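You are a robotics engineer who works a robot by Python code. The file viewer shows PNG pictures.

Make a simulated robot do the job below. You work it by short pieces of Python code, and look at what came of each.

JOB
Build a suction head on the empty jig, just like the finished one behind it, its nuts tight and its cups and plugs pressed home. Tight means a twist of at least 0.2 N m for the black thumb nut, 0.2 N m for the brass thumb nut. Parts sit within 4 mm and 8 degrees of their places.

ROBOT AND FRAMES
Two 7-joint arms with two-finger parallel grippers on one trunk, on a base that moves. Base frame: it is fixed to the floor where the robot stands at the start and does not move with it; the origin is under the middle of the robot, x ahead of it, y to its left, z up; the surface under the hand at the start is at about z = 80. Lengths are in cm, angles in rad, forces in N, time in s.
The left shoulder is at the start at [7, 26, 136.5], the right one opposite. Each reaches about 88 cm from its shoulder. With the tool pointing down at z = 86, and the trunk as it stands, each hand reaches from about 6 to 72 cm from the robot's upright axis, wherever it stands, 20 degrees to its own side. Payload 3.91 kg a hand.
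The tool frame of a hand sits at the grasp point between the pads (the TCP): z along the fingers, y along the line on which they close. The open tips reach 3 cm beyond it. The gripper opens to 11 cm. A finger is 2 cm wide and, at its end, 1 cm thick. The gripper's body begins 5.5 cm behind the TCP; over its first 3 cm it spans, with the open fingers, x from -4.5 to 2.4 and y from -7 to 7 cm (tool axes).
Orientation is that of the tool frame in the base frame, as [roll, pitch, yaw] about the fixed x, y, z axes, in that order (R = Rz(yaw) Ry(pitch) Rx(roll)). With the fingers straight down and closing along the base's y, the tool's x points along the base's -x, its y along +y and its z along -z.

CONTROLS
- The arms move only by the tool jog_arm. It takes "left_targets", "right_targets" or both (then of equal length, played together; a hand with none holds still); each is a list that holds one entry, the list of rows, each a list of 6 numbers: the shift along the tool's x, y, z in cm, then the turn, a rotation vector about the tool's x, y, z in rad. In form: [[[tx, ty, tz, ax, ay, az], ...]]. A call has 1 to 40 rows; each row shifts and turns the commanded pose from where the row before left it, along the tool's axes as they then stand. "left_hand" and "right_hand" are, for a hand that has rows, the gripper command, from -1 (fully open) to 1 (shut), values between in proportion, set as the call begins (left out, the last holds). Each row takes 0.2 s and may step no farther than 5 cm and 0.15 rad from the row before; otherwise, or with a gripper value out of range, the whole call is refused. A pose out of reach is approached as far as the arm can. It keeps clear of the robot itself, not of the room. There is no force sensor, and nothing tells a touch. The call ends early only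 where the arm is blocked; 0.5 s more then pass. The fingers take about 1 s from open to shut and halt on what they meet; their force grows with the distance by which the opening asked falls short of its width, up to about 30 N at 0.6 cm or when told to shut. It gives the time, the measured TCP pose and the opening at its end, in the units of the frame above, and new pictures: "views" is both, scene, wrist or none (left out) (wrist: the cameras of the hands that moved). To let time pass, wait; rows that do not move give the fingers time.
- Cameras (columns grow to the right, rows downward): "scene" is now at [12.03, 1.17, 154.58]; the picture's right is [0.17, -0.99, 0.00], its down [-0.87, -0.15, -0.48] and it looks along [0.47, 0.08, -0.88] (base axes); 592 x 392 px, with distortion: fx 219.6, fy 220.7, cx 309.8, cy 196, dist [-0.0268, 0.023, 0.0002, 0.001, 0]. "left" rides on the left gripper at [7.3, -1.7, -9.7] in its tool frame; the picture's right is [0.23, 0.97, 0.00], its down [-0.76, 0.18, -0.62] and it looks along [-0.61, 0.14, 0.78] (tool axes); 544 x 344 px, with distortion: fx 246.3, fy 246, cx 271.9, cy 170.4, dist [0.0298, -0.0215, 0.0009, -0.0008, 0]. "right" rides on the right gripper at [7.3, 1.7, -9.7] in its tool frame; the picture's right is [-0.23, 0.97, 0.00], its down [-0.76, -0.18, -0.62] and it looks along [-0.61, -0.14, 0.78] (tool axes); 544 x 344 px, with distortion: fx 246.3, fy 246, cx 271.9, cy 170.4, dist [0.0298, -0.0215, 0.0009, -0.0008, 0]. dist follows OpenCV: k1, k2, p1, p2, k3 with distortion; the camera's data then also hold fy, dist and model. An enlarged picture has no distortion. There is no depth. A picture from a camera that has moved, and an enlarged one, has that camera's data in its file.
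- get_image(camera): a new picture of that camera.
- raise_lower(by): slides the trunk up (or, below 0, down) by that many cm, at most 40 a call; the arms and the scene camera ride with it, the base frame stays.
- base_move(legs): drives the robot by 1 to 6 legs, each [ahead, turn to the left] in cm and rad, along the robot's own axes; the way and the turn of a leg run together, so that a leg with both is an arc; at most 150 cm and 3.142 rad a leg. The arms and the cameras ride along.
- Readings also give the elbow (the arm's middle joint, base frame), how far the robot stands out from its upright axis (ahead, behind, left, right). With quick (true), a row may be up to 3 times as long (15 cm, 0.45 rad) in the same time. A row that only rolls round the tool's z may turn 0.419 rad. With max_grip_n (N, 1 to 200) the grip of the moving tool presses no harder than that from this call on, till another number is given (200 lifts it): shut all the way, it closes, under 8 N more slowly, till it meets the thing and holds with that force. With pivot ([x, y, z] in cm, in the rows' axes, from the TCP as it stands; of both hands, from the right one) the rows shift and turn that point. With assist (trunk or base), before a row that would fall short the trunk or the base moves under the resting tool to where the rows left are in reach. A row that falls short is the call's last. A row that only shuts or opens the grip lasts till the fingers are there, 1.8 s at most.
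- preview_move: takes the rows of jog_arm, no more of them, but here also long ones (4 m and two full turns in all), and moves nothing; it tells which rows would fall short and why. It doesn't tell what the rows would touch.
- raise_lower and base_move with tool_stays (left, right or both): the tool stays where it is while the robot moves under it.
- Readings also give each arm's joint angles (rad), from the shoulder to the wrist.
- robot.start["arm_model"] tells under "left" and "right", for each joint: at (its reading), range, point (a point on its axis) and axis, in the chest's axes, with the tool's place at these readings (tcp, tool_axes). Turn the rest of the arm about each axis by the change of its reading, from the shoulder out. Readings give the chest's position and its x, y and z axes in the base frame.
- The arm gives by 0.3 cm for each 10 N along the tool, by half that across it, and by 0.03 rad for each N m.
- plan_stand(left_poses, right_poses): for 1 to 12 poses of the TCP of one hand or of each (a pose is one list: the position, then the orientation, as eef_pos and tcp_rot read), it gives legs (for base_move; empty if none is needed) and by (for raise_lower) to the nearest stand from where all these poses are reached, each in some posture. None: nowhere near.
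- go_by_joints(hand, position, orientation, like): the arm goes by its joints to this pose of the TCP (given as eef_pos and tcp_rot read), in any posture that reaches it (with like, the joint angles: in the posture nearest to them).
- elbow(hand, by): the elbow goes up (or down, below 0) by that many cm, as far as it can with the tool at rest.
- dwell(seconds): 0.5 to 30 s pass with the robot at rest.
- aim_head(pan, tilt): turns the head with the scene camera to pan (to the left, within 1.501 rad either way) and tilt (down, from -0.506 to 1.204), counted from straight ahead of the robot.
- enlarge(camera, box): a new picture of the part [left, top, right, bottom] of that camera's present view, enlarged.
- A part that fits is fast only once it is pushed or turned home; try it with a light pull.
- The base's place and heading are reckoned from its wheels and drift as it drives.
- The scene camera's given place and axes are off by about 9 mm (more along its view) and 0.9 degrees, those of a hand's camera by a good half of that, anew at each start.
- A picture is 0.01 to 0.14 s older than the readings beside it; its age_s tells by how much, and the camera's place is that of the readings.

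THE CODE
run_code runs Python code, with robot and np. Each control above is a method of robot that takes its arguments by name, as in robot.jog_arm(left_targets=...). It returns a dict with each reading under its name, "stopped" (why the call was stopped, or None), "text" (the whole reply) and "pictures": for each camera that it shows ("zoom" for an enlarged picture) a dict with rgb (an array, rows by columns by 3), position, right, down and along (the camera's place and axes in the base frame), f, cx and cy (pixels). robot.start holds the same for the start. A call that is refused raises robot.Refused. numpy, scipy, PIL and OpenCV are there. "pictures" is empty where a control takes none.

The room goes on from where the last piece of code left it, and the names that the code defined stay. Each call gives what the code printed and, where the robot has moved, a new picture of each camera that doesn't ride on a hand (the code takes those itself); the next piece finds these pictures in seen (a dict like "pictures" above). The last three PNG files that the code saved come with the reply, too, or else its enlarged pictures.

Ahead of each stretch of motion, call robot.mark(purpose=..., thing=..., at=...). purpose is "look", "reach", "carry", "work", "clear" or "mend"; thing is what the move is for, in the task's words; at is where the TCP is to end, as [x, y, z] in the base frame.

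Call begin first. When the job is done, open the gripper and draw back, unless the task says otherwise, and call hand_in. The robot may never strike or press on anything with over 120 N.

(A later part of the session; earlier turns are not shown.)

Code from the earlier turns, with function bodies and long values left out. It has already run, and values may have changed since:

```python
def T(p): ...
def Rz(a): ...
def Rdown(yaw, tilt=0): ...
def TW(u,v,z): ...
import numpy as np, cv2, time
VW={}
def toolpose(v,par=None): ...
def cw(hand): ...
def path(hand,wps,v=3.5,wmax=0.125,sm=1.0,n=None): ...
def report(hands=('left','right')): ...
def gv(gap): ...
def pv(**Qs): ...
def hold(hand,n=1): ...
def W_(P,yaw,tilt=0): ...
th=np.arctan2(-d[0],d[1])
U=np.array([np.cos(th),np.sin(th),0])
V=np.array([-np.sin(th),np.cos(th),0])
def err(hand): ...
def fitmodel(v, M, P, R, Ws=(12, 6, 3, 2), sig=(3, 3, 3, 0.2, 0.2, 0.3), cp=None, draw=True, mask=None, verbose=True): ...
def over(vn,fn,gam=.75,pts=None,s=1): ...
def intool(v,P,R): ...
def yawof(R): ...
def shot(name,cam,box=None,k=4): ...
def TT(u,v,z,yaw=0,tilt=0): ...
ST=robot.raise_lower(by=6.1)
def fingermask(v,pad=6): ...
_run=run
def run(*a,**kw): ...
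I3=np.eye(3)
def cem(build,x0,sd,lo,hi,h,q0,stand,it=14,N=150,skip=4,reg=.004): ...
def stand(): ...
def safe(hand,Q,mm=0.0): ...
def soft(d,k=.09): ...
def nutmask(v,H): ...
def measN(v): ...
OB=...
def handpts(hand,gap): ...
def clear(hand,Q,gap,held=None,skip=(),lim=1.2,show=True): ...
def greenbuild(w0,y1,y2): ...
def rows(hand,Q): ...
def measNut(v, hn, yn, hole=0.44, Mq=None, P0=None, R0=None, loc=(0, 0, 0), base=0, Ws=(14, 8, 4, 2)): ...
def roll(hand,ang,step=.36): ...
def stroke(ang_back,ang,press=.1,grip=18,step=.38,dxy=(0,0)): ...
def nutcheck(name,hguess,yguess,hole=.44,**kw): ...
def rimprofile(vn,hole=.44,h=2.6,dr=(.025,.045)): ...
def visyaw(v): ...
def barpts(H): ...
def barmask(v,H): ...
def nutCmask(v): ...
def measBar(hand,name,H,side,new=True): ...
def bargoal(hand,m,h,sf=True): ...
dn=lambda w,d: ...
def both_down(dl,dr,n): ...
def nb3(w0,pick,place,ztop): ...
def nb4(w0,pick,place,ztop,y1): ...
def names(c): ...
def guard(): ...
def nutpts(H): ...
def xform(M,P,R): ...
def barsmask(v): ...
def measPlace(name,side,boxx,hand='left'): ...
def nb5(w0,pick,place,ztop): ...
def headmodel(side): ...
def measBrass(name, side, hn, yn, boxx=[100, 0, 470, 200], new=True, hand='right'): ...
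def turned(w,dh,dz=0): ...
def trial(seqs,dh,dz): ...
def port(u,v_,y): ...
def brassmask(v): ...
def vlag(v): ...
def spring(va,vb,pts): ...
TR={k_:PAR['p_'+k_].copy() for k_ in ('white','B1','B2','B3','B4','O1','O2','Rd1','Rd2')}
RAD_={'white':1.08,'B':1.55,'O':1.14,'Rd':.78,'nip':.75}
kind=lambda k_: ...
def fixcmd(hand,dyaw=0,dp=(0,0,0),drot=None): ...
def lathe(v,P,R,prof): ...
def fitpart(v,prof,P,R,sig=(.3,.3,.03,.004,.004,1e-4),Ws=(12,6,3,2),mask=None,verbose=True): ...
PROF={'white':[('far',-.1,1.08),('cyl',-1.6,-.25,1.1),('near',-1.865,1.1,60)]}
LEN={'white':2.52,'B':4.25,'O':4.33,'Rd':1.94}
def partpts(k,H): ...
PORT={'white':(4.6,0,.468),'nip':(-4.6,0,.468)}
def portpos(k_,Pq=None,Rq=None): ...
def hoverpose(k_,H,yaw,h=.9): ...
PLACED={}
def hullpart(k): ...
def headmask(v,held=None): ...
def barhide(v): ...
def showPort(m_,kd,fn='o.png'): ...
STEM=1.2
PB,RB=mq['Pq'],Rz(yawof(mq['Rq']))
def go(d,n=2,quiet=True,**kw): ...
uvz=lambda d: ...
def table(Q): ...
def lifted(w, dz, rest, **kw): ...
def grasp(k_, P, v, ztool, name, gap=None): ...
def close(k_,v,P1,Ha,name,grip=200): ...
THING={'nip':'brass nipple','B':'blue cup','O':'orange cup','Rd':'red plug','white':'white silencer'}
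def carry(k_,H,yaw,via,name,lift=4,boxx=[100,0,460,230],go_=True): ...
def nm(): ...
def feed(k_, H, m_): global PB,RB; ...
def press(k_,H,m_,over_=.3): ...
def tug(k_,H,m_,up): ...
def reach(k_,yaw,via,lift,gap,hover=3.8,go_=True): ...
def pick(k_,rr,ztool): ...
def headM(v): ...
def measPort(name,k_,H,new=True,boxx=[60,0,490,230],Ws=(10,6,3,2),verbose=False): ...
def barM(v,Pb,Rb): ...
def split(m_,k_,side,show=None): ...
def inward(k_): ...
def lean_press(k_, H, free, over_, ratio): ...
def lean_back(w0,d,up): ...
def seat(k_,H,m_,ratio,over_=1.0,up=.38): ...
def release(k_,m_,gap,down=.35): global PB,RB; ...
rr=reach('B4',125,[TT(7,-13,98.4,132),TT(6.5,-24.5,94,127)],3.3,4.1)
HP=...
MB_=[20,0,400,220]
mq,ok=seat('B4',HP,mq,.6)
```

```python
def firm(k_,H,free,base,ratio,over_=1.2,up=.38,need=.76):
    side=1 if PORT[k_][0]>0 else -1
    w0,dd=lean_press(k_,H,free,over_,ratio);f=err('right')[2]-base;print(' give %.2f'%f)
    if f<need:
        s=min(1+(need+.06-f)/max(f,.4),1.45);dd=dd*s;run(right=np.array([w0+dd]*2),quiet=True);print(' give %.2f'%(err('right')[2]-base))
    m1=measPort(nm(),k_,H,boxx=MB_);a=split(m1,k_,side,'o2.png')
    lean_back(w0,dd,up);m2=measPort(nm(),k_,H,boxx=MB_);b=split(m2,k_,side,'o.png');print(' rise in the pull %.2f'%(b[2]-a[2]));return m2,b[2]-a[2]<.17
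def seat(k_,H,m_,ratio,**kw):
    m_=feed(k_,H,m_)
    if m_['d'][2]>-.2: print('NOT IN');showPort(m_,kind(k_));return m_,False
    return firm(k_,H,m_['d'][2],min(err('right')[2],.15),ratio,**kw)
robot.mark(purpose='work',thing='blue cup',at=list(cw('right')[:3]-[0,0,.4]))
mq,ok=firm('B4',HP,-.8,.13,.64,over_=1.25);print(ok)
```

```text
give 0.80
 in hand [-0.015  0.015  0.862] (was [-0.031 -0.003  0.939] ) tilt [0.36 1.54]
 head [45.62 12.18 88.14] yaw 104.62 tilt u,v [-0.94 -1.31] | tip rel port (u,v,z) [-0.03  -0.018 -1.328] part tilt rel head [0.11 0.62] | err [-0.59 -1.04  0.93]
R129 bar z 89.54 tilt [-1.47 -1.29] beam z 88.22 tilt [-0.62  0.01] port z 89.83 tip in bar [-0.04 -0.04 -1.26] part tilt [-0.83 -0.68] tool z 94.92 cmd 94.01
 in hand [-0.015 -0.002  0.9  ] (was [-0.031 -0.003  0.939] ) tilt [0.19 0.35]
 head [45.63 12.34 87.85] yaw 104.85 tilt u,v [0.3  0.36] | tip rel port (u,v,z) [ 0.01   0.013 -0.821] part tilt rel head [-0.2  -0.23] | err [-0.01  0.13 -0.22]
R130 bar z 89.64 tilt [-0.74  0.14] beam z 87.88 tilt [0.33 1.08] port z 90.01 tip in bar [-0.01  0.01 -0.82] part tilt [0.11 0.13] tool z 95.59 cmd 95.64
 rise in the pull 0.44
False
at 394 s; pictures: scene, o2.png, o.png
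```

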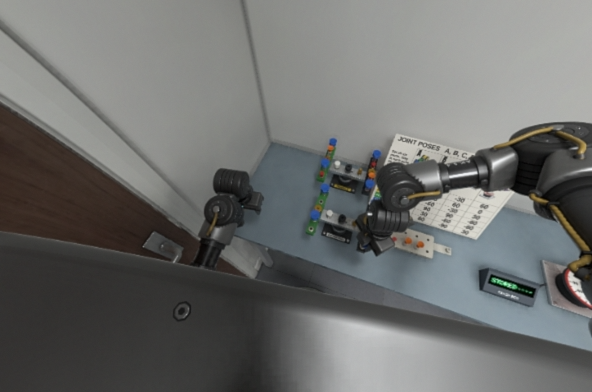

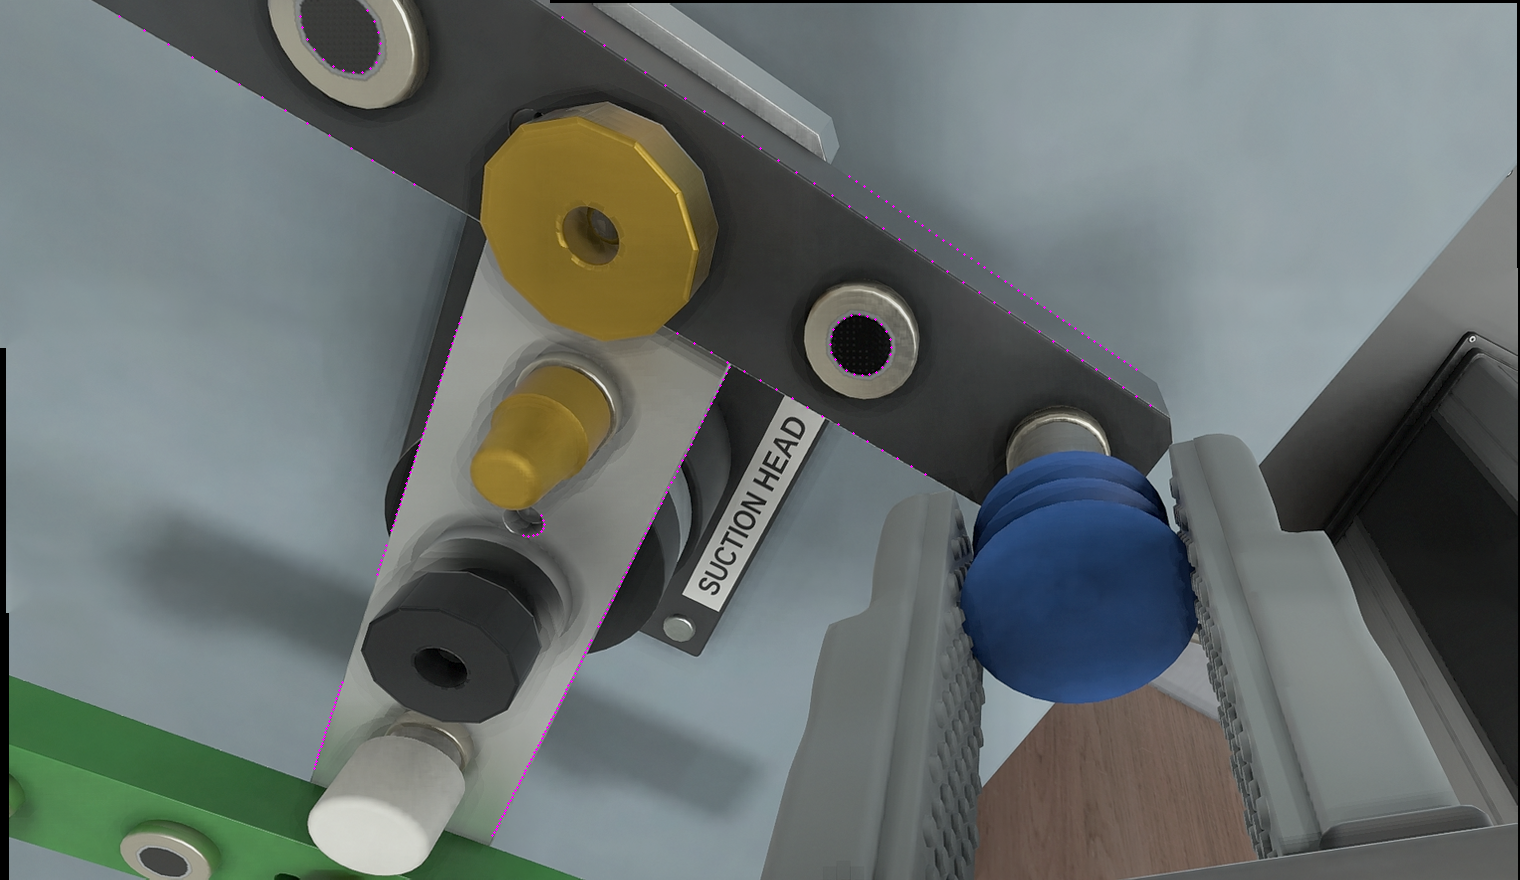

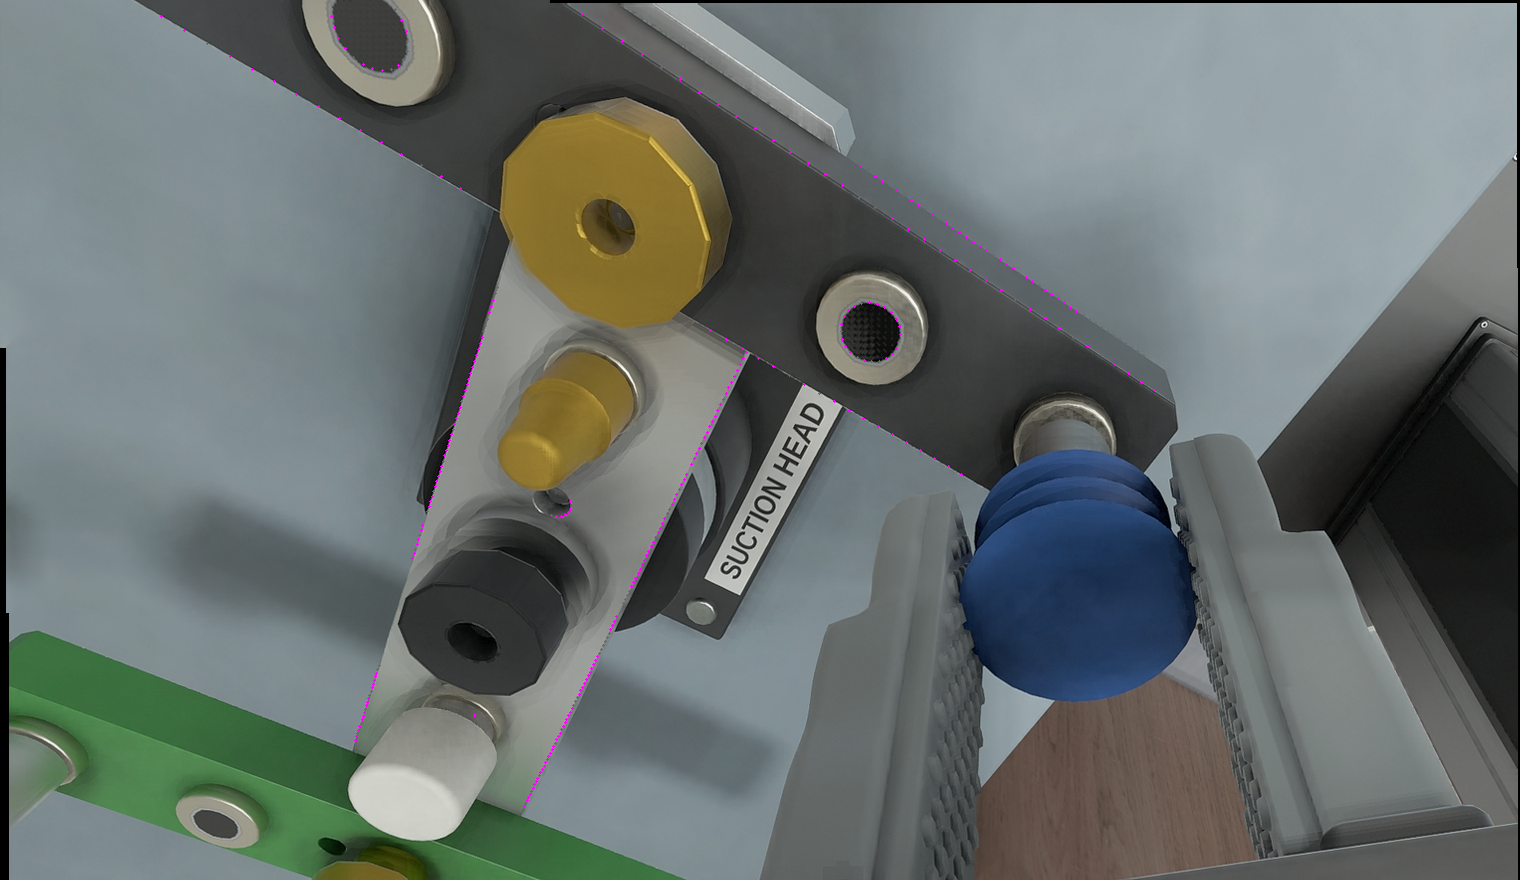

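```python
guard()
for n_ in ('R113','R120','R127','R129'):
    v=VW[n_];Rt=toolpose(v)[1];print(n_,'tool tilt u,v',np.degrees([-Rt[:,2]@U,-Rt[:,2]@V]).round(2))
st=stand();ql=np.array(ST['left_joint angles']);wl=cw('left');report(('left',))
def tipw(u,v_,z,yaw,t):
    # closed fingertips' centre at (u,v,z)
    R=Rdown(th+np.radians(yaw),t);return W_(TW(u,v_,z)-R@[0,0,3.0],th+np.radians(yaw),t)
for nm_,(u,v_,z) in (('cup',(7.3,8.7,94.45)),('port',(3.7,8.75,90.15)),('nut',(0,8.8,91.8))):
    def b(x): return [wl,TT(x[2],x[3],x[4],x[5],x[6]),tipw(u,v_,max(z+1.5,95.5 if nm_=='port' else 0),x[0],x[1]),tipw(u,v_,z-.6,x[0],x[1])]
    print(nm_,end=' ');r_=cem(b,[10,.2,2,20,96,5,.15],np.array([25,.08,4,3,2,20,.08]),[-60,0,-8,14,93,-60,0],[100,.35,10,26,100,90,.35],'left',ql,st,it=10,N=100)
```

```text
R113 tool tilt u,v [-0.43  0.02]
R120 tool tilt u,v [-0.29  0.35]
R127 tool tilt u,v [-0.41  0.14]
R129 tool tilt u,v [-0.01  0.67]
left P [30.34 39.98 91.6 ] T [-7.41 30.79 91.6 ] err [ 0.09 -0.01  0.1 ] [-0.003  0.001  0.003] gap 4.0 q [-0.044, 0.03, -0.075, 1.908, 0.106, -1.763, -0.01] elbowT [-40.  28. 105.]
t 393.4 chest [3.15, 0.52, 142.68] stopped: None
cup score 0.067 x [37.37  0.26  9.98 20.45 97.18 -1.21  0.09] 
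   margins wall,body,j6,j5,j4,j7 [0.07 0.07 0.13 0.97 0.71 1.94] q [ 0.49 -0.08 -0.91  1.42  0.41 -1.76  0.98]
port score 0.067 x [26.03  0.24 10.   20.6  96.46 -1.1   0.11] 
   margins wall,body,j6,j5,j4,j7 [0.07 0.07 0.12 1.06 0.71 2.05] q [ 0.36 -0.04 -0.87  1.48  0.32 -1.66  0.85]
nut score 0.066 x [33.52  0.15 10.   21.09 96.88 -4.03  0.14] 
   margins wall,body,j6,j5,j4,j7 [0.07 0.07 0.08 1.02 0.7  1.98] q [ 0.32 -0.03 -0.87  1.6   0.37 -1.81  0.93]
at 394 s; pictures: none, as the robot has not moved
```

```python
PB,RB=np.array([45.68,12.27,88.1]),Rz(np.radians(104.6))
cupT=portpos('B2')+[0,0,LEN['B']];tS=.23;yS=th+np.radians(30);Rs=Rdown(yS,tS)
hov=W_(cupT+[0,0,1.4]-Rs@[.45,0,3.0]-[0,0,0],yS,tS)
QL=path('left',[TT(-1,26,96,5,.1),TT(8,19,98.8,5,.15),hov+[0,0,.5,0,0],hov]);table(QL);c=clear('left',QL,2,lim=2)
if safe('left',QL) and c>.8:
    robot.mark(purpose='reach',thing='suction head (to steady it)',at=list(hov[:3]-[0,0,1.2]))
    run(left=QL,lg=gv(.3))
    v=shot('L48','left',[170,20,400,220],k=4);Pc,Rc_=fitmodel(v,[dict(c=[0,0,0],r=1.54)],cupT,I3,Ws=(20,10,5,2),sig=(.5,.5,.2,.002,.002,1e-4),mask=fingermask(v));print(Pc-cupT,intool(v,Pc,Rc_)[0]);over('L48','o.png')
```

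```text
[[-7.2 30.6 91.7  9. ]
 [-5.2 29.1 93.1  7.7]
 [-2.8 27.3 94.8  6.1]
 [-0.3 25.5 96.2  5.1]
 [ 2.3 23.4 97.   5. ]
 [ 4.9 21.4 97.8  5. ]
 [ 7.3 19.3 98.6  5.5]
 [ 7.8 16.7 98.9 10.6]
 [ 7.6 13.8 99.1 17.5]
 [ 7.3 10.9 99.3 24.3]
 [ 7.1  8.8 99.1 29.4]
 [ 7.1  8.6 98.9 30. ]]
  near: [('pB2', 1.29, 'row 11', 'hand')]
  model: wall,body,j6,j5,j4,j7 [0.04 0.08 0.09 1.09 0.46 2.04] end q [ 0.48 -0.09 -0.8   1.48  0.3  -1.8   0.88] elbow [-21.  24. 110.]
preview {'left': 12} left hand would fall short: row 3 (row 3: the arm would meet the robot's body; short by 0.8 cm and 0.0 rad; another posture of the arm reaches the last pose; with assist the robot looks for a place from which the rows are in reach)
at 394 s; pictures: scene
```

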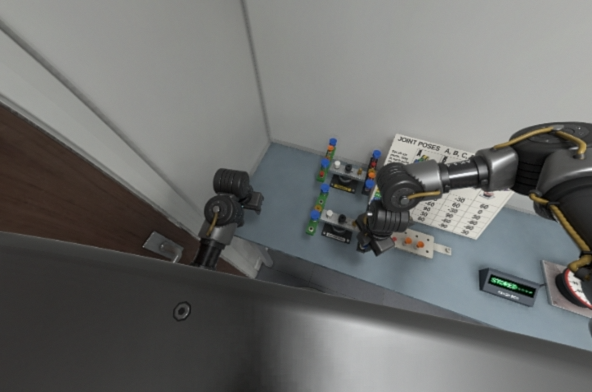

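```python
good=[]
for y1,y2,u1,v1,z1 in ((12,12,-1,26,96),(16,15,-1,26,96),(10,12,1,27,95),(14,15,2,27,94),(9,10,2,28,94),(20,20,2,26,95)):
    QL=path('left',[TT(u1,v1,z1,y1,.1),TT(8.5,19,98.8,y2,.15),hov+[0,0,.5,0,0],hov]);print(y1,y2,u1,v1,z1)
    if safe('left',QL): good.append(QL)
```

```text
12 12 -1 26 96
  model: wall,body,j6,j5,j4,j7 [0.03 0.09 0.09 1.1  0.46 2.04] end q [ 0.48 -0.09 -0.8   1.49  0.28 -1.8   0.89] elbow [-21.  24. 110.]
preview {'left': 11} every row is in reach
16 15 -1 26 96
  model: wall,body,j6,j5,j4,j7 [0.02 0.09 0.08 1.11 0.46 2.03] end q [ 0.47 -0.09 -0.8   1.49  0.27 -1.8   0.89] elbow [-21.  24. 110.]
preview {'left': 11} every row is in reach
10 12 1 27 95
  model: wall,body,j6,j5,j4,j7 [0.03 0.09 0.13 1.08 0.46 2.05] end q [ 0.48 -0.09 -0.81  1.48  0.3  -1.8   0.87] elbow [-21.  24. 110.]
preview {'left': 12} every row is in reach
14 15 2 27 94
  model: wall,body,j6,j5,j4,j7 [0.03 0.09 0.14 1.08 0.47 2.05] end q [ 0.48 -0.09 -0.81  1.48  0.3  -1.8   0.87] elbow [-21.  24. 110.]
preview {'left': 12} every row is in reach
9 10 2 28 94
  model: wall,body,j6,j5,j4,j7 [0.03 0.08 0.15 1.07 0.47 2.06] end q [ 0.48 -0.09 -0.81  1.48  0.32 -1.8   0.86] elbow [-21.  24. 110.]
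preview {'left': 12} every row is in reach
20 20 2 26 95
  model: wall,body,j6,j5,j4,j7 [0.02 0.09 0.13 1.1  0.47 2.04] end q [ 0.48 -0.09 -0.8   1.49  0.28 -1.8   0.89] elbow [-21.  24. 110.]
preview {'left': 11} every row is in reach
at 394 s; pictures: scene
```

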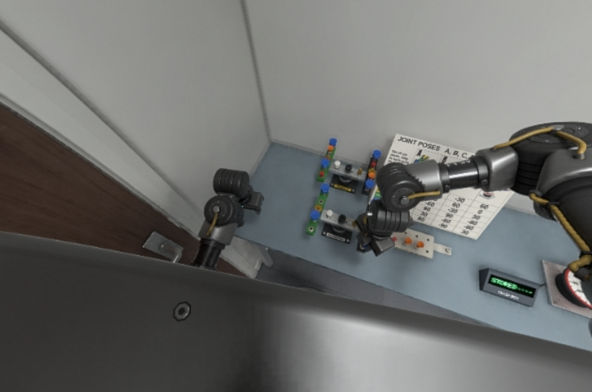

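```python
import inspect
print(len(good)); 
for i,g_ in enumerate(good):
    try:
        print(i,type(g_), np.shape(g_) if not isinstance(g_,tuple) else [np.shape(x) for x in g_])
    except Exception as e: print(e)
print('hov',hov,'cupT',cupT)
print(cw('left'),cw('right'),err('right'),err('left'))
print(OB)
print(PORT,PLACED)
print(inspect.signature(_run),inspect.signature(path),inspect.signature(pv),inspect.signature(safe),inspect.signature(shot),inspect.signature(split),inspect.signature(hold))
print({k:T(v_).round(2) for k,v_ in TR.items()})
print(LEN,RAD_,STEM,PROF)
r=robot.get_image(camera='scene');
from PIL import Image
Image.fromarray(r['pictures']['scene']['rgb']).resize((1184,784)).save('s.png')
r=robot.get_image(camera='right');Image.fromarray(r['pictures']['right']['rgb']).resize((1088,688)).save('r.png')
r=robot.get_image(camera='left');Image.fromarray(r['pictures']['left']['rgb']).resize((1088,688)).save('l.png')
```

```text
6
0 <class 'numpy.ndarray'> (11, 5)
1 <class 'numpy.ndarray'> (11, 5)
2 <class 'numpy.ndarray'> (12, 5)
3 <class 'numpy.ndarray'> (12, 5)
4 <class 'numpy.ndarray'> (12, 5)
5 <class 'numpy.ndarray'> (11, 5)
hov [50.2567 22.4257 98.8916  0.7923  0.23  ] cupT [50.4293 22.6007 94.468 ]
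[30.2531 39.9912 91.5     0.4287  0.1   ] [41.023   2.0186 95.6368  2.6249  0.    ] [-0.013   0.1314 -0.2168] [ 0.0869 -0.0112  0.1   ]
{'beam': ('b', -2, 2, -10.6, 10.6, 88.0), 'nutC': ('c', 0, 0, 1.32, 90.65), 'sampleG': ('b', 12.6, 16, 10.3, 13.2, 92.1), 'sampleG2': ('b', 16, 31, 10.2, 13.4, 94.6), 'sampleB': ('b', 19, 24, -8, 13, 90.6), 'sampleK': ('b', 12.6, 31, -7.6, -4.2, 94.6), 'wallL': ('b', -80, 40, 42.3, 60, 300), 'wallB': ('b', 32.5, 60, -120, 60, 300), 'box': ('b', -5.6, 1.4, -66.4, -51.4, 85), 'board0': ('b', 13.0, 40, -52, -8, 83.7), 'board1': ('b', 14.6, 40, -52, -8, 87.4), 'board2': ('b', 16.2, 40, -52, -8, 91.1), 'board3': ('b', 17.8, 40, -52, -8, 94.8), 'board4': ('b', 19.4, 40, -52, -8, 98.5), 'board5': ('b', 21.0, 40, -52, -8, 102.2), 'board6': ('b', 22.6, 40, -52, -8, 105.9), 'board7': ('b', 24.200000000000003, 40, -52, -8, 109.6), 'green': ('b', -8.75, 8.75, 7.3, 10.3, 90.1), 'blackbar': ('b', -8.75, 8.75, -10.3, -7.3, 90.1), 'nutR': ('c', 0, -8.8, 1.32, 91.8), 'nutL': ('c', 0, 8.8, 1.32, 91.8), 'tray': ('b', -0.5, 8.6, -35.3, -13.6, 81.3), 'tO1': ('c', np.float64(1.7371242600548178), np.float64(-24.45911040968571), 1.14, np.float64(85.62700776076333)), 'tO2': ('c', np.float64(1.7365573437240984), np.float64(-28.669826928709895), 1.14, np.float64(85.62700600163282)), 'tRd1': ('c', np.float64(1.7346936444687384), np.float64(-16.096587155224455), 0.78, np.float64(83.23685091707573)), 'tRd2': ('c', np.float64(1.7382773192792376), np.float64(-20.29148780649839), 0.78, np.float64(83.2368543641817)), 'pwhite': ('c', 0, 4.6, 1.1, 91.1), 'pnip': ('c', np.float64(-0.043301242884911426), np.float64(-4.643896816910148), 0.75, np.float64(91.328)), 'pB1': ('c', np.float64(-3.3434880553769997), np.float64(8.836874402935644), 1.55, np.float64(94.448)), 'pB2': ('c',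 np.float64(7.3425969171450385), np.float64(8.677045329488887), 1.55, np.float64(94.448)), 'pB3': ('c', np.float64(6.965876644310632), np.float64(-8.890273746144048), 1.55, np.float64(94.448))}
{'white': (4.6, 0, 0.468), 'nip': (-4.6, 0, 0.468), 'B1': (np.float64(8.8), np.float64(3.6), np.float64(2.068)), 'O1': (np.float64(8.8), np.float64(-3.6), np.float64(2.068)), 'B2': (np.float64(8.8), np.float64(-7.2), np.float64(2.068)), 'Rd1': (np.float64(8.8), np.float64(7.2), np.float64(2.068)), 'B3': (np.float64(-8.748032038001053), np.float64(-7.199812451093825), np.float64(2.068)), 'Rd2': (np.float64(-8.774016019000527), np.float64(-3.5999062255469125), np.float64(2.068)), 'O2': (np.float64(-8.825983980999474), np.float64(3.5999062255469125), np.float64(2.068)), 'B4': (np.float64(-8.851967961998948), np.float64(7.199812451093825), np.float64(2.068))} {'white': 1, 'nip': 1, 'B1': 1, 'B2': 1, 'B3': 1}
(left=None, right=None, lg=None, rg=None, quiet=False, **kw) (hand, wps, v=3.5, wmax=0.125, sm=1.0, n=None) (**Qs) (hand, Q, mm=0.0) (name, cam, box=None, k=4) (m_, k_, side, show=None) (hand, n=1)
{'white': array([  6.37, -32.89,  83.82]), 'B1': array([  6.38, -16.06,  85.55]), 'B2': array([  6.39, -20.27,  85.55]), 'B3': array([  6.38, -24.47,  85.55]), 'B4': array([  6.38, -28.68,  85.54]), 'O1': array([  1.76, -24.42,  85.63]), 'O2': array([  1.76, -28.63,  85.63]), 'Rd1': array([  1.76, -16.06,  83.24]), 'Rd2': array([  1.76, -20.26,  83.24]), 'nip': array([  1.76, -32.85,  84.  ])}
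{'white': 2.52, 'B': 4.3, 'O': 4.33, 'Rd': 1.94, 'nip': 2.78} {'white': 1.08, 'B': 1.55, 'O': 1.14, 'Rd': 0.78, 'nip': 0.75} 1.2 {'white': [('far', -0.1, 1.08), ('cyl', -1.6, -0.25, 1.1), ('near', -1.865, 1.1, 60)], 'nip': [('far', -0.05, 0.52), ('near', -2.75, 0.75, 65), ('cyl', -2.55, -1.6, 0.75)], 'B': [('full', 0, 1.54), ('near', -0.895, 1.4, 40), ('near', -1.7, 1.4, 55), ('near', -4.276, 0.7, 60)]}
at 394 s; pictures: s.png, r.png, l.png
```

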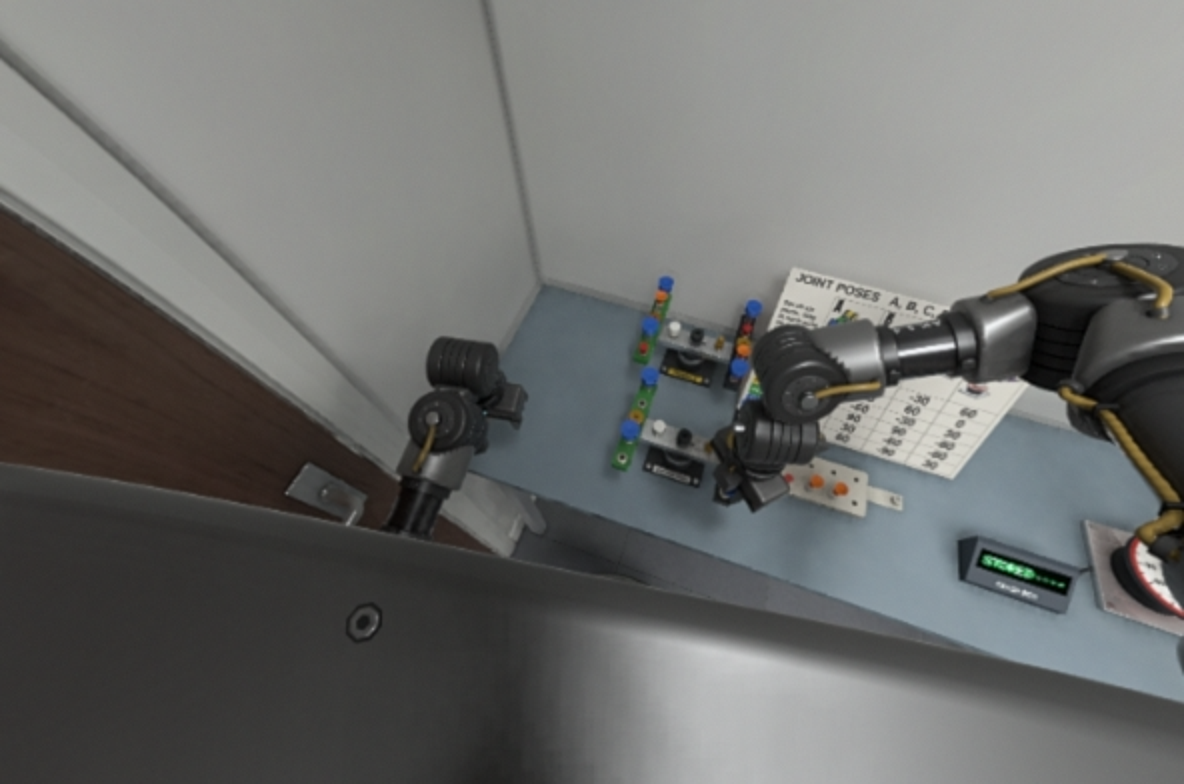

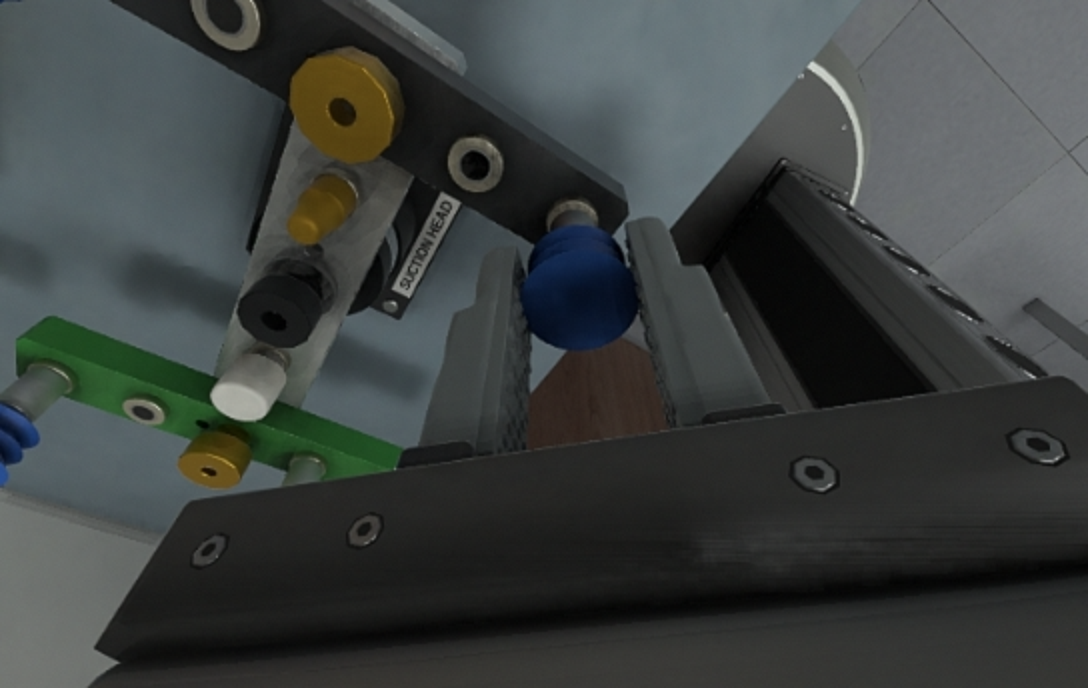

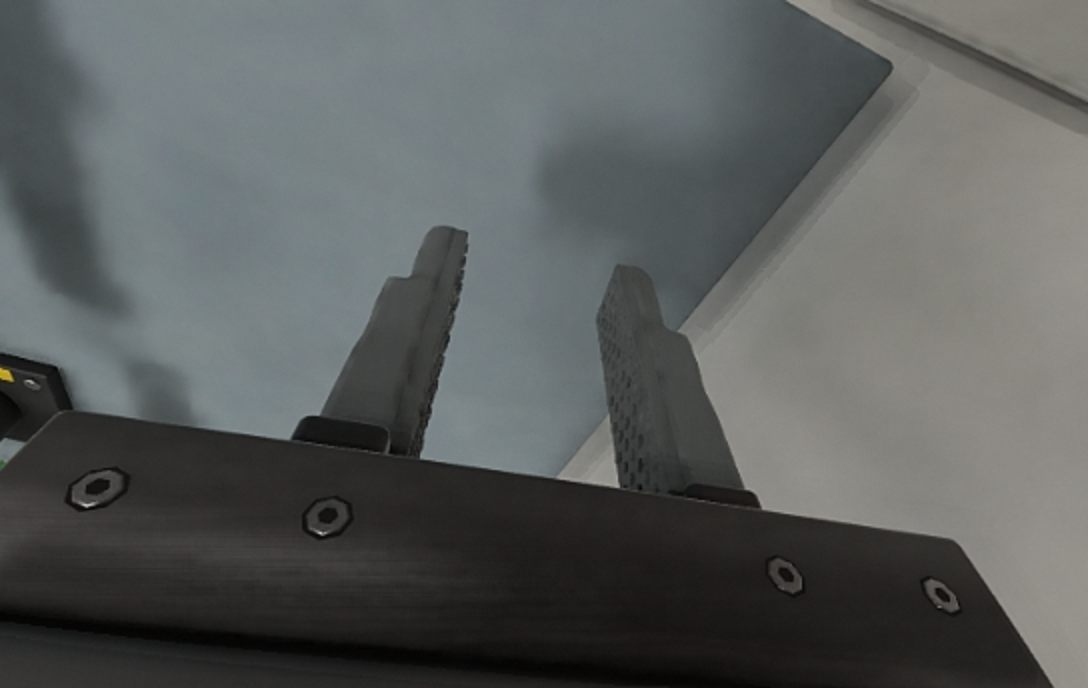

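```python
for i in (2,3,0):
    Q=good[i];table(Q);print(clear('left',Q,.3,lim=2.5));print(safe('left',Q))
print(ST['text'][:1800])
```

```text
[[-7.1 30.7 91.6  9.2]
 [-4.9 29.6 92.6  9.4]
 [-2.  28.4 93.7  9.7]
 [ 0.7 27.  94.9 10. ]
 [ 3.  24.9 96.  10.5]
 [ 5.1 22.6 97.1 11.1]
 [ 7.2 20.3 98.1 11.7]
 [ 8.3 17.7 98.8 14.4]
 [ 7.9 14.4 99.1 19.9]
 [ 7.5 11.2 99.2 25.6]
 [ 7.2  8.8 99.1 29.6]
 [ 7.1  8.6 98.9 30. ]]
  near: [('pB2', 1.29, 'row 11', 'hand')]
1.29
  model: wall,body,j6,j5,j4,j7 [0.03 0.09 0.13 1.08 0.46 2.05] end q [ 0.48 -0.09 -0.81  1.48  0.3  -1.8   0.87] elbow [-21.  24. 110.]
preview {'left': 12} every row is in reach
True
[[-7.1 30.7 91.6  9.4]
 [-4.7 29.7 92.2 10.6]
 [-1.7 28.5 93.  12.1]
 [ 1.3 27.2 93.9 13.6]
 [ 3.5 25.2 95.1 14.2]
 [ 5.4 22.8 96.5 14.5]
 [ 7.3 20.5 97.9 14.8]
 [ 8.3 17.8 98.8 16.9]
 [ 7.9 14.5 99.1 21.5]
 [ 7.5 11.2 99.2 26.2]
 [ 7.2  8.8 99.1 29.6]
 [ 7.1  8.6 98.9 30. ]]
  near: [('pB2', 1.29, 'row 11', 'hand')]
1.29
  model: wall,body,j6,j5,j4,j7 [0.03 0.09 0.14 1.08 0.47 2.05] end q [ 0.48 -0.09 -0.81  1.48  0.3  -1.8   0.87] elbow [-21.  24. 110.]
preview {'left': 12} every row is in reach
True
[[-7.1 30.5 91.8  9.3]
 [-4.9 28.9 93.3 10.3]
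 [-2.4 27.  95.  11.4]
 [ 0.2 25.1 96.3 12. ]
 [ 3.  23.  97.2 12. ]
 [ 5.8 21.  98.  12. ]
 [ 8.1 18.6 98.7 13.1]
 [ 8.  15.3 99.  18.5]
 [ 7.5 11.7 99.2 24.6]
 [ 7.2  8.9 99.1 29.4]
 [ 7.1  8.6 98.9 30. ]]
  near: [('pB2', 1.29, 'row 10', 'hand')]
1.29
  model: wall,body,j6,j5,j4,j7 [0.03 0.09 0.09 1.1  0.46 2.04] end q [ 0.48 -0.09 -0.8   1.49  0.28 -1.8   0.89] elbow [-21.  24. 110.]
preview {'left': 11} every row is in reach
True
time_s: 393.4
left_eef_pos: [30.34, 39.98, 91.6]
left_tcp_rot: [-3.139, 0.098, -2.71]
left_finger_gap: 4.0
left_joint angles: [-0.044, 0.03, -0.075, 1.908, 0.106, -1.763, -0.01]
left_elbow: [0.0, 28.42, 104.63]
right_eef_pos: [41.01, 2.15, 95.42]
right_tcp_rot: [3.123, -0.004, -0.512]
right_finger_gap: 2.89
right_joint angles: [1.29, 0.291, -2.039, 1.988, -1.176, -0.45, 1.025]
right_elbow: [55.59, -13.91, 131.11]
right joints allow a turn about the tool's z of: [1.92, -4.189]
trunk travel left (down, up): [-93.7, 0.3]
robot x, y, heading: [3.53, 0.61, 0.412]
stands out: [49.7, 28.4, 32.3, 41.3]
chest position: [3.15, 0.52, 142.68]
chest axes: [[0.9148, 0.404, -0.0007], [-0.404, 0.9148, -0.0001], [0.0006, 0.0003, 1.0]]
head pan, tilt: [0.166, 1.075]
at 394 s; pictures: scene
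```

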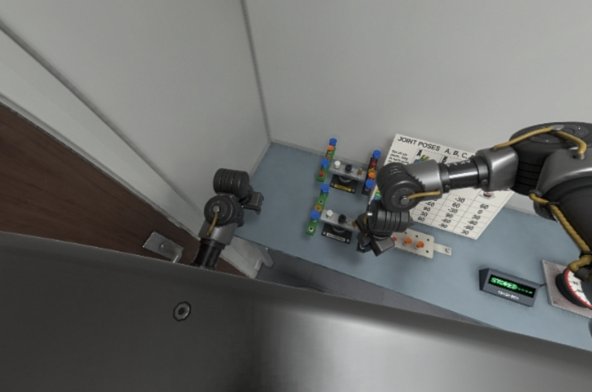

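```python
guard()
robot.mark(purpose='reach',thing='suction head (steady it at the opposite corner)',at=list(hov[:3]-[0,0,1.4]))
ok=run(left=good[2],lg=gv(.3))
print(ok,err('left'),err('right'))
vL=shot('L1','left',[170,50,390,230],k=5)
P,R=fitpart(vL,PROF['B'],cupT,I3,sig=(.3,.3,.2,.01,.01,1e-4));print(P,cupT,intool(vL,P,R)[0]);over('L1','o.png')
```

```text
restored f
left P [50.43 22.45 99.05] T [ 7.3   8.55 99.05] err [0.17 0.02 0.16] [-0.003 -0.     0.002] gap 0.44 q [0.469, -0.103, -0.763, 1.487, 0.201, -1.803, 0.934] elbowT [-21.  23. 110.]
t 396.9 chest [3.18, 0.5, 142.74] stopped: None
True [0.1733 0.0243 0.1584] [ 0.037  -0.0686 -0.0268]
fit L1 P [50.519 22.729 94.433] rpy [ 0.08 -0.08 -0.  ] sd [0.014 0.02  0.037 0.005 0.005 0.   ] 42:-0.1/0.2 12:0.3/0.3 17:0.4/0.4 9:-1.5/1.5
[50.5186 22.7293 94.4334] [50.4293 22.6007 94.468 ] [0.8122 0.108  4.5536]
at 397 s; pictures: scene, o.png
```

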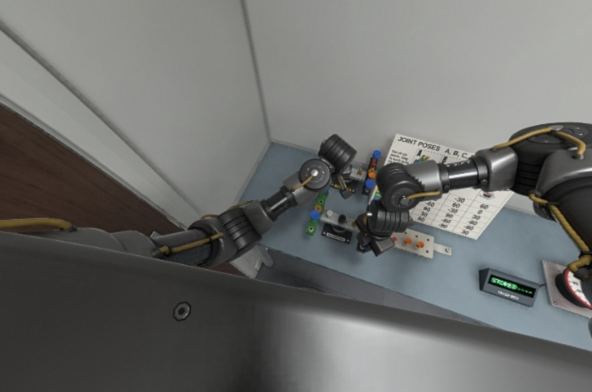

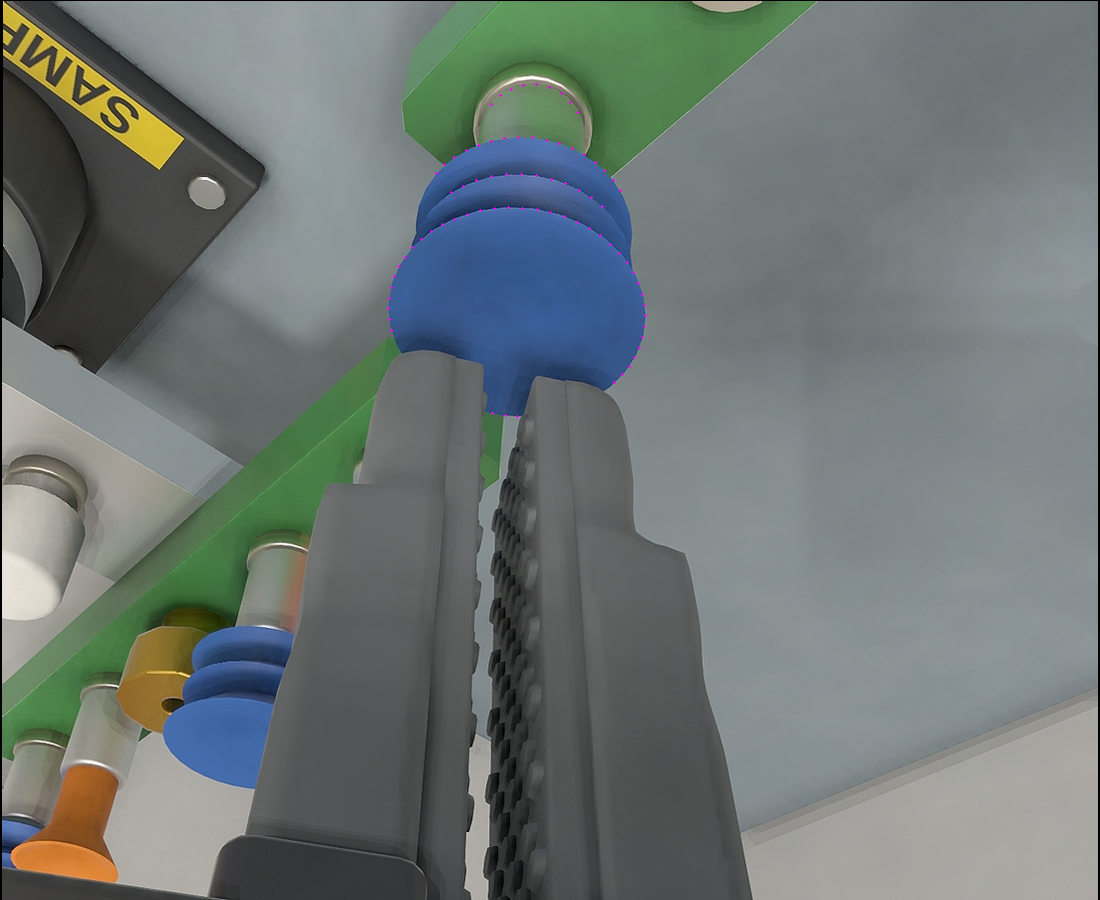

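```python
guard()
m=measPort(nm(),'B4',HP,boxx=MB_);a=split(m,'B4',-1,'o2.png');print(a)
```

```text
in hand [-0.017 -0.003  0.903] (was [-0.031 -0.003  0.939] ) tilt [0.13 0.34]
 head [45.8  12.3  88.09] yaw 104.61 tilt u,v [ 0.28 -0.15] | tip rel port (u,v,z) [ 0.016  0.034 -0.944] part tilt rel head [-0.51  0.03] | err [ 0.04 -0.07 -0.03]
R131 bar z 89.69 tilt [-0.17 -0.19] beam z 88.21 tilt [0.14 2.01] port z 90.14 tip in bar [ 0.    0.02 -0.91] part tilt [-0.23 -0.12] tool z 95.63 cmd 95.64
[ 0.0048  0.0178 -0.9088]
at 397 s; pictures: o2.png
```

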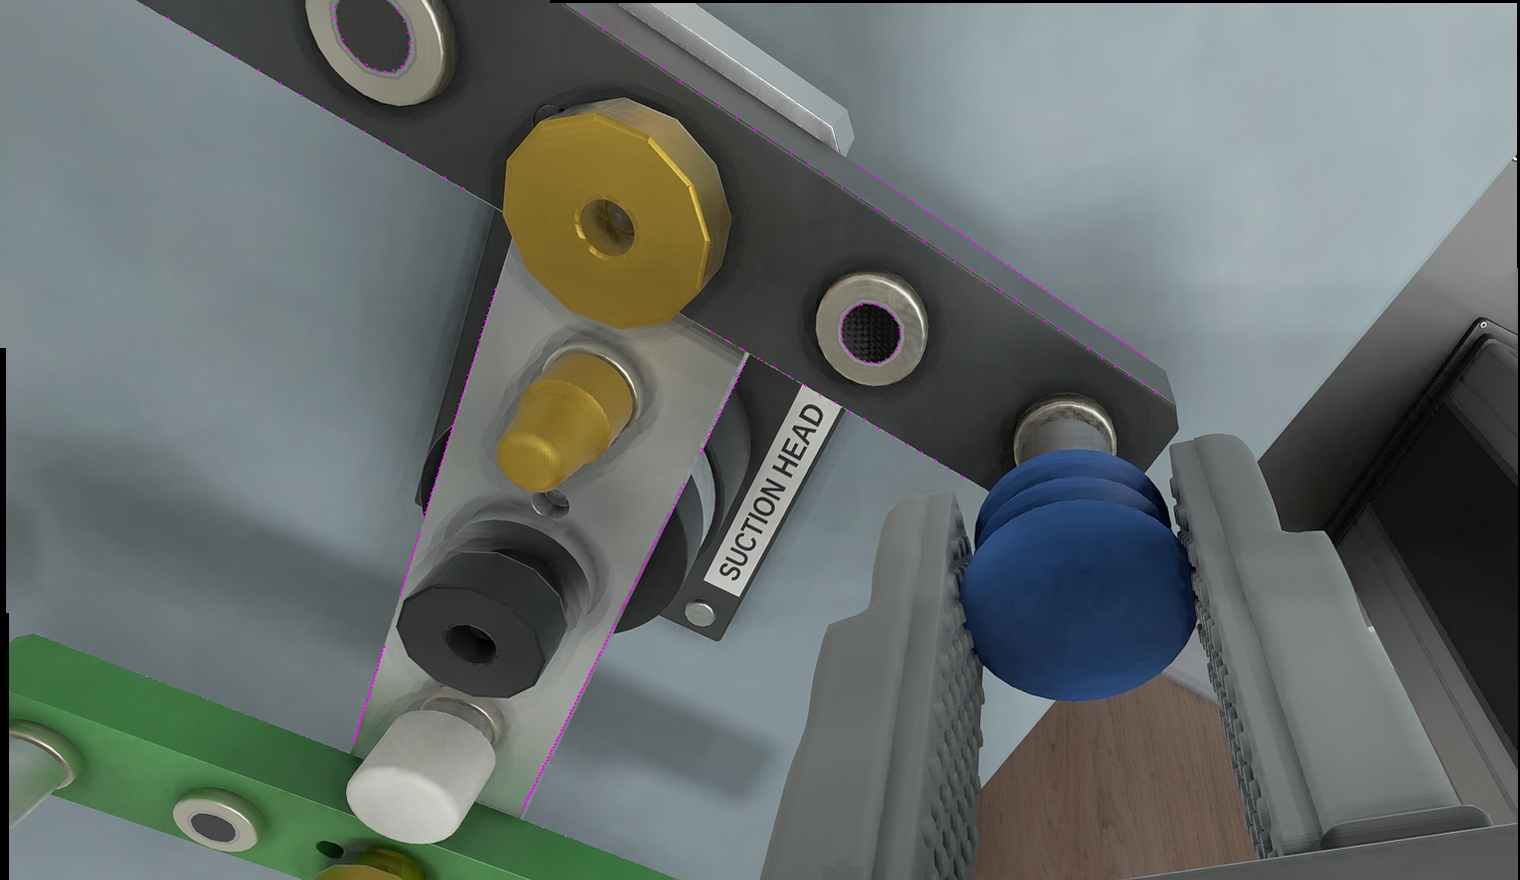

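```python
guard()
wl=cw('left');wr=cw('right')
robot.mark(purpose='work',thing='blue cup (press home)',at=list(wr[:3]-[0,0,.3]))
dl=[.8,1.35,1.5,1.68,1.85,1.97,1.97];dr=[0,.15,.28,.65,1.0,1.25,1.25]
ok=run(left=np.array([dn(wl,d) for d in dl]),right=np.array([dn(wr,d) for d in dr]),quiet=True)
print(ok,'errL',err('left'),'errR',err('right'))
m1=measPort(nm(),'B4',HP,boxx=MB_);a=split(m1,'B4',-1,'o2.png')
vL=shot('L2','left',[170,50,390,230],k=5)
P,R=fitpart(vL,PROF['B'],cupT,I3,sig=(.3,.3,.2,.01,.01,1e-4));print(P,cupT,intool(vL,P,R)[0]);over('L2','o.png')
```

```text
True errL [-0.0267 -0.0457  0.7384] errR [-0.173  -0.1886  0.7732]
 in hand [-0.014 -0.003  0.896] (was [-0.031 -0.003  0.939] ) tilt [ 0.26 -0.13]
 head [45.68 12.16 88.14] yaw 104.49 tilt u,v [-0.04 -0.57] | tip rel port (u,v,z) [-0.018  0.005 -1.347] part tilt rel head [-0.01  0.46] | err [-0.17 -0.19  0.77]
R132 bar z 89.67 tilt [-0.56 -0.61] beam z 88.24 tilt [-0.17  1.4 ] port z 90.06 tip in bar [-0.03 -0.02 -1.29] part tilt [-0.05 -0.11] tool z 95.17 cmd 94.39
fit L2 P [50.438 22.615 94.436] rpy [ 0.26 -0.21 -0.  ] sd [0.045 0.063 0.111 0.005 0.005 0.   ] 26:-0.5/0.5 12:0.5/0.5 17:0.7/0.7 9:-1.2/1.2
[50.4376 22.6154 94.4356] [50.4293 22.6007 94.468 ] [0.3787 0.0249 3.2024]
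at 398 s; pictures: scene, o2.png, o.png
```

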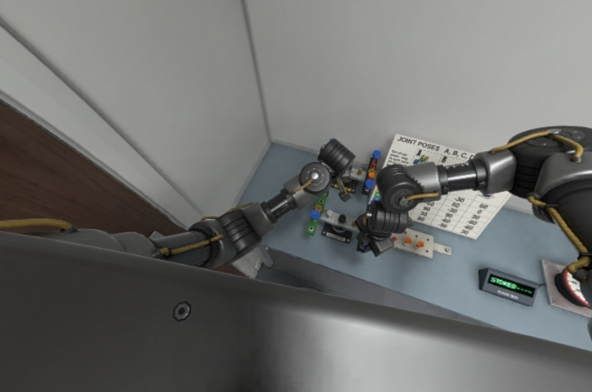

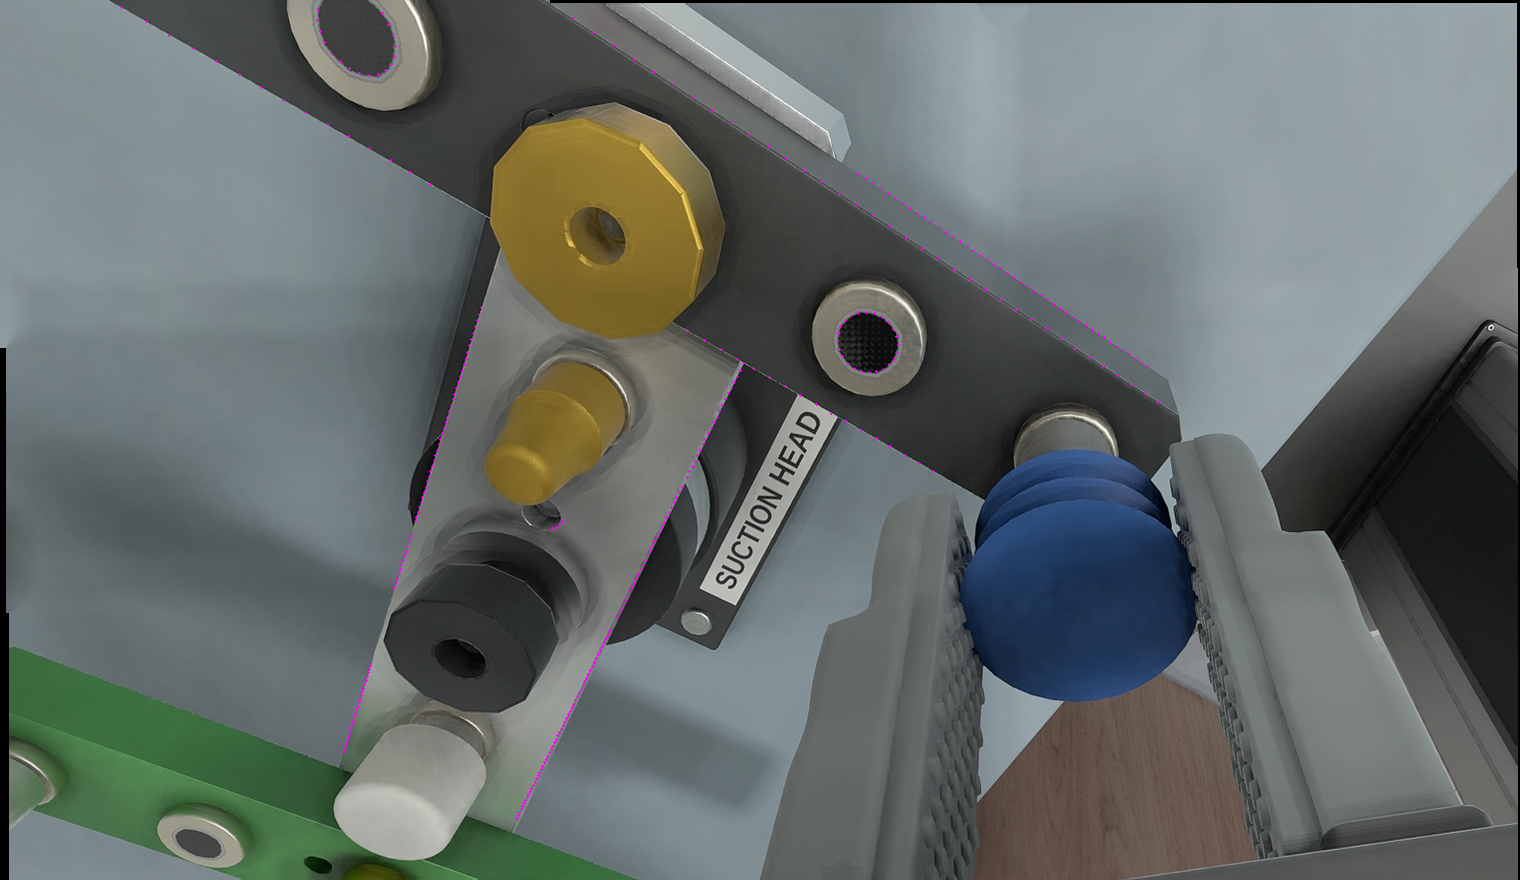

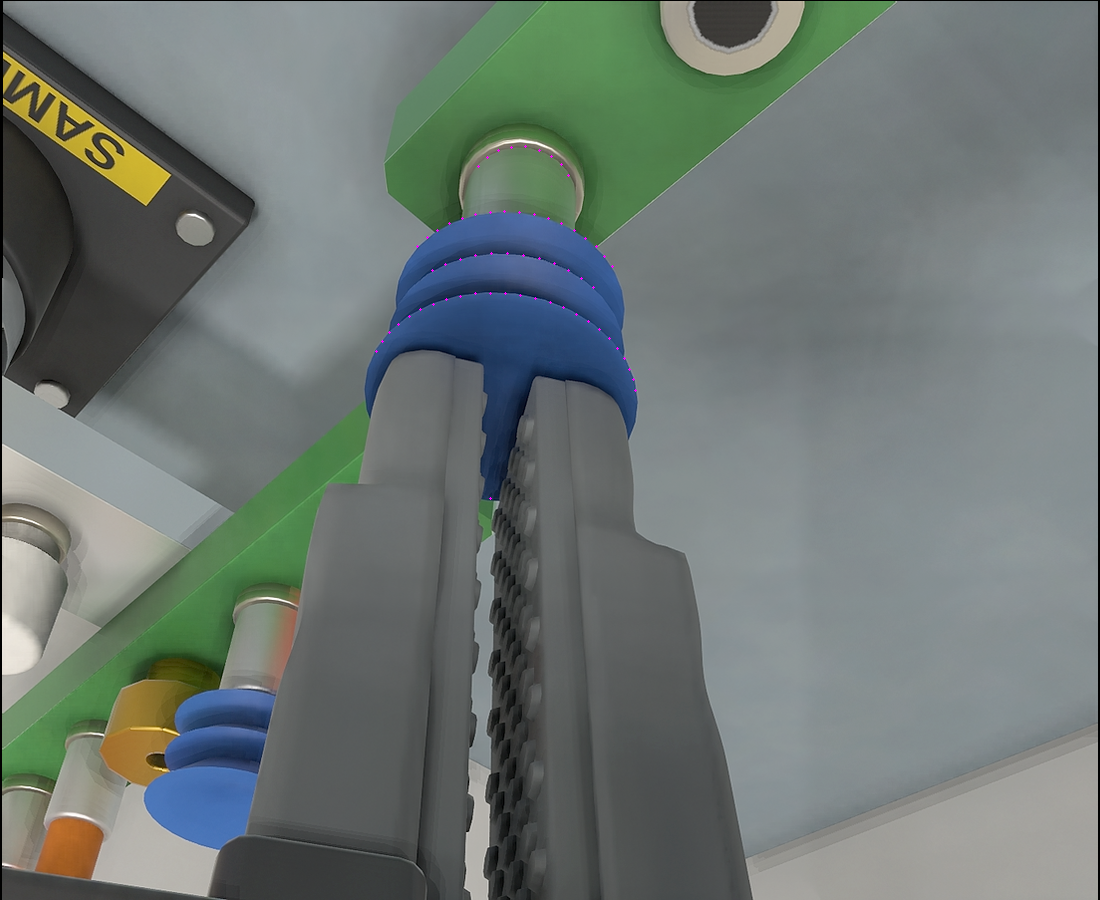

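```python
guard()
wl1=cw('left');wr1=cw('right')
ok=run(left=np.array([dn(wl1,-d) for d in (.35,.75,1.0)]),right=np.array([dn(wr1,-d) for d in (.42,.85,1.25)]),quiet=True)
print(ok,'errL',err('left'),'errR',err('right'))
m2=measPort(nm(),'B4',HP,boxx=MB_);b=split(m2,'B4',-1,'o.png');print('rise',b[2]-a[2])
```

```text
True errL [0.0633 0.0043 0.3384] errR [ 0.017  -0.1586  0.1932]
 in hand [-0.016 -0.004  0.898] (was [-0.031 -0.003  0.939] ) tilt [0.24 0.15]
 head [45.7  12.23 88.08] yaw 104.81 tilt u,v [ 0.31 -0.04] | tip rel port (u,v,z) [ 0.019  0.015 -0.777] part tilt rel head [-0.34 -0.03] | err [ 0.02 -0.16  0.19]
R133 bar z 89.70 tilt [-0.09 -0.1 ] beam z 88.35 tilt [-0.29  0.51] port z 90.16 tip in bar [ 0.01 -0.   -0.75] part tilt [-0.03 -0.07] tool z 95.80 cmd 95.64
rise 0.5439500715506579
at 400 s; pictures: scene, o.png
```

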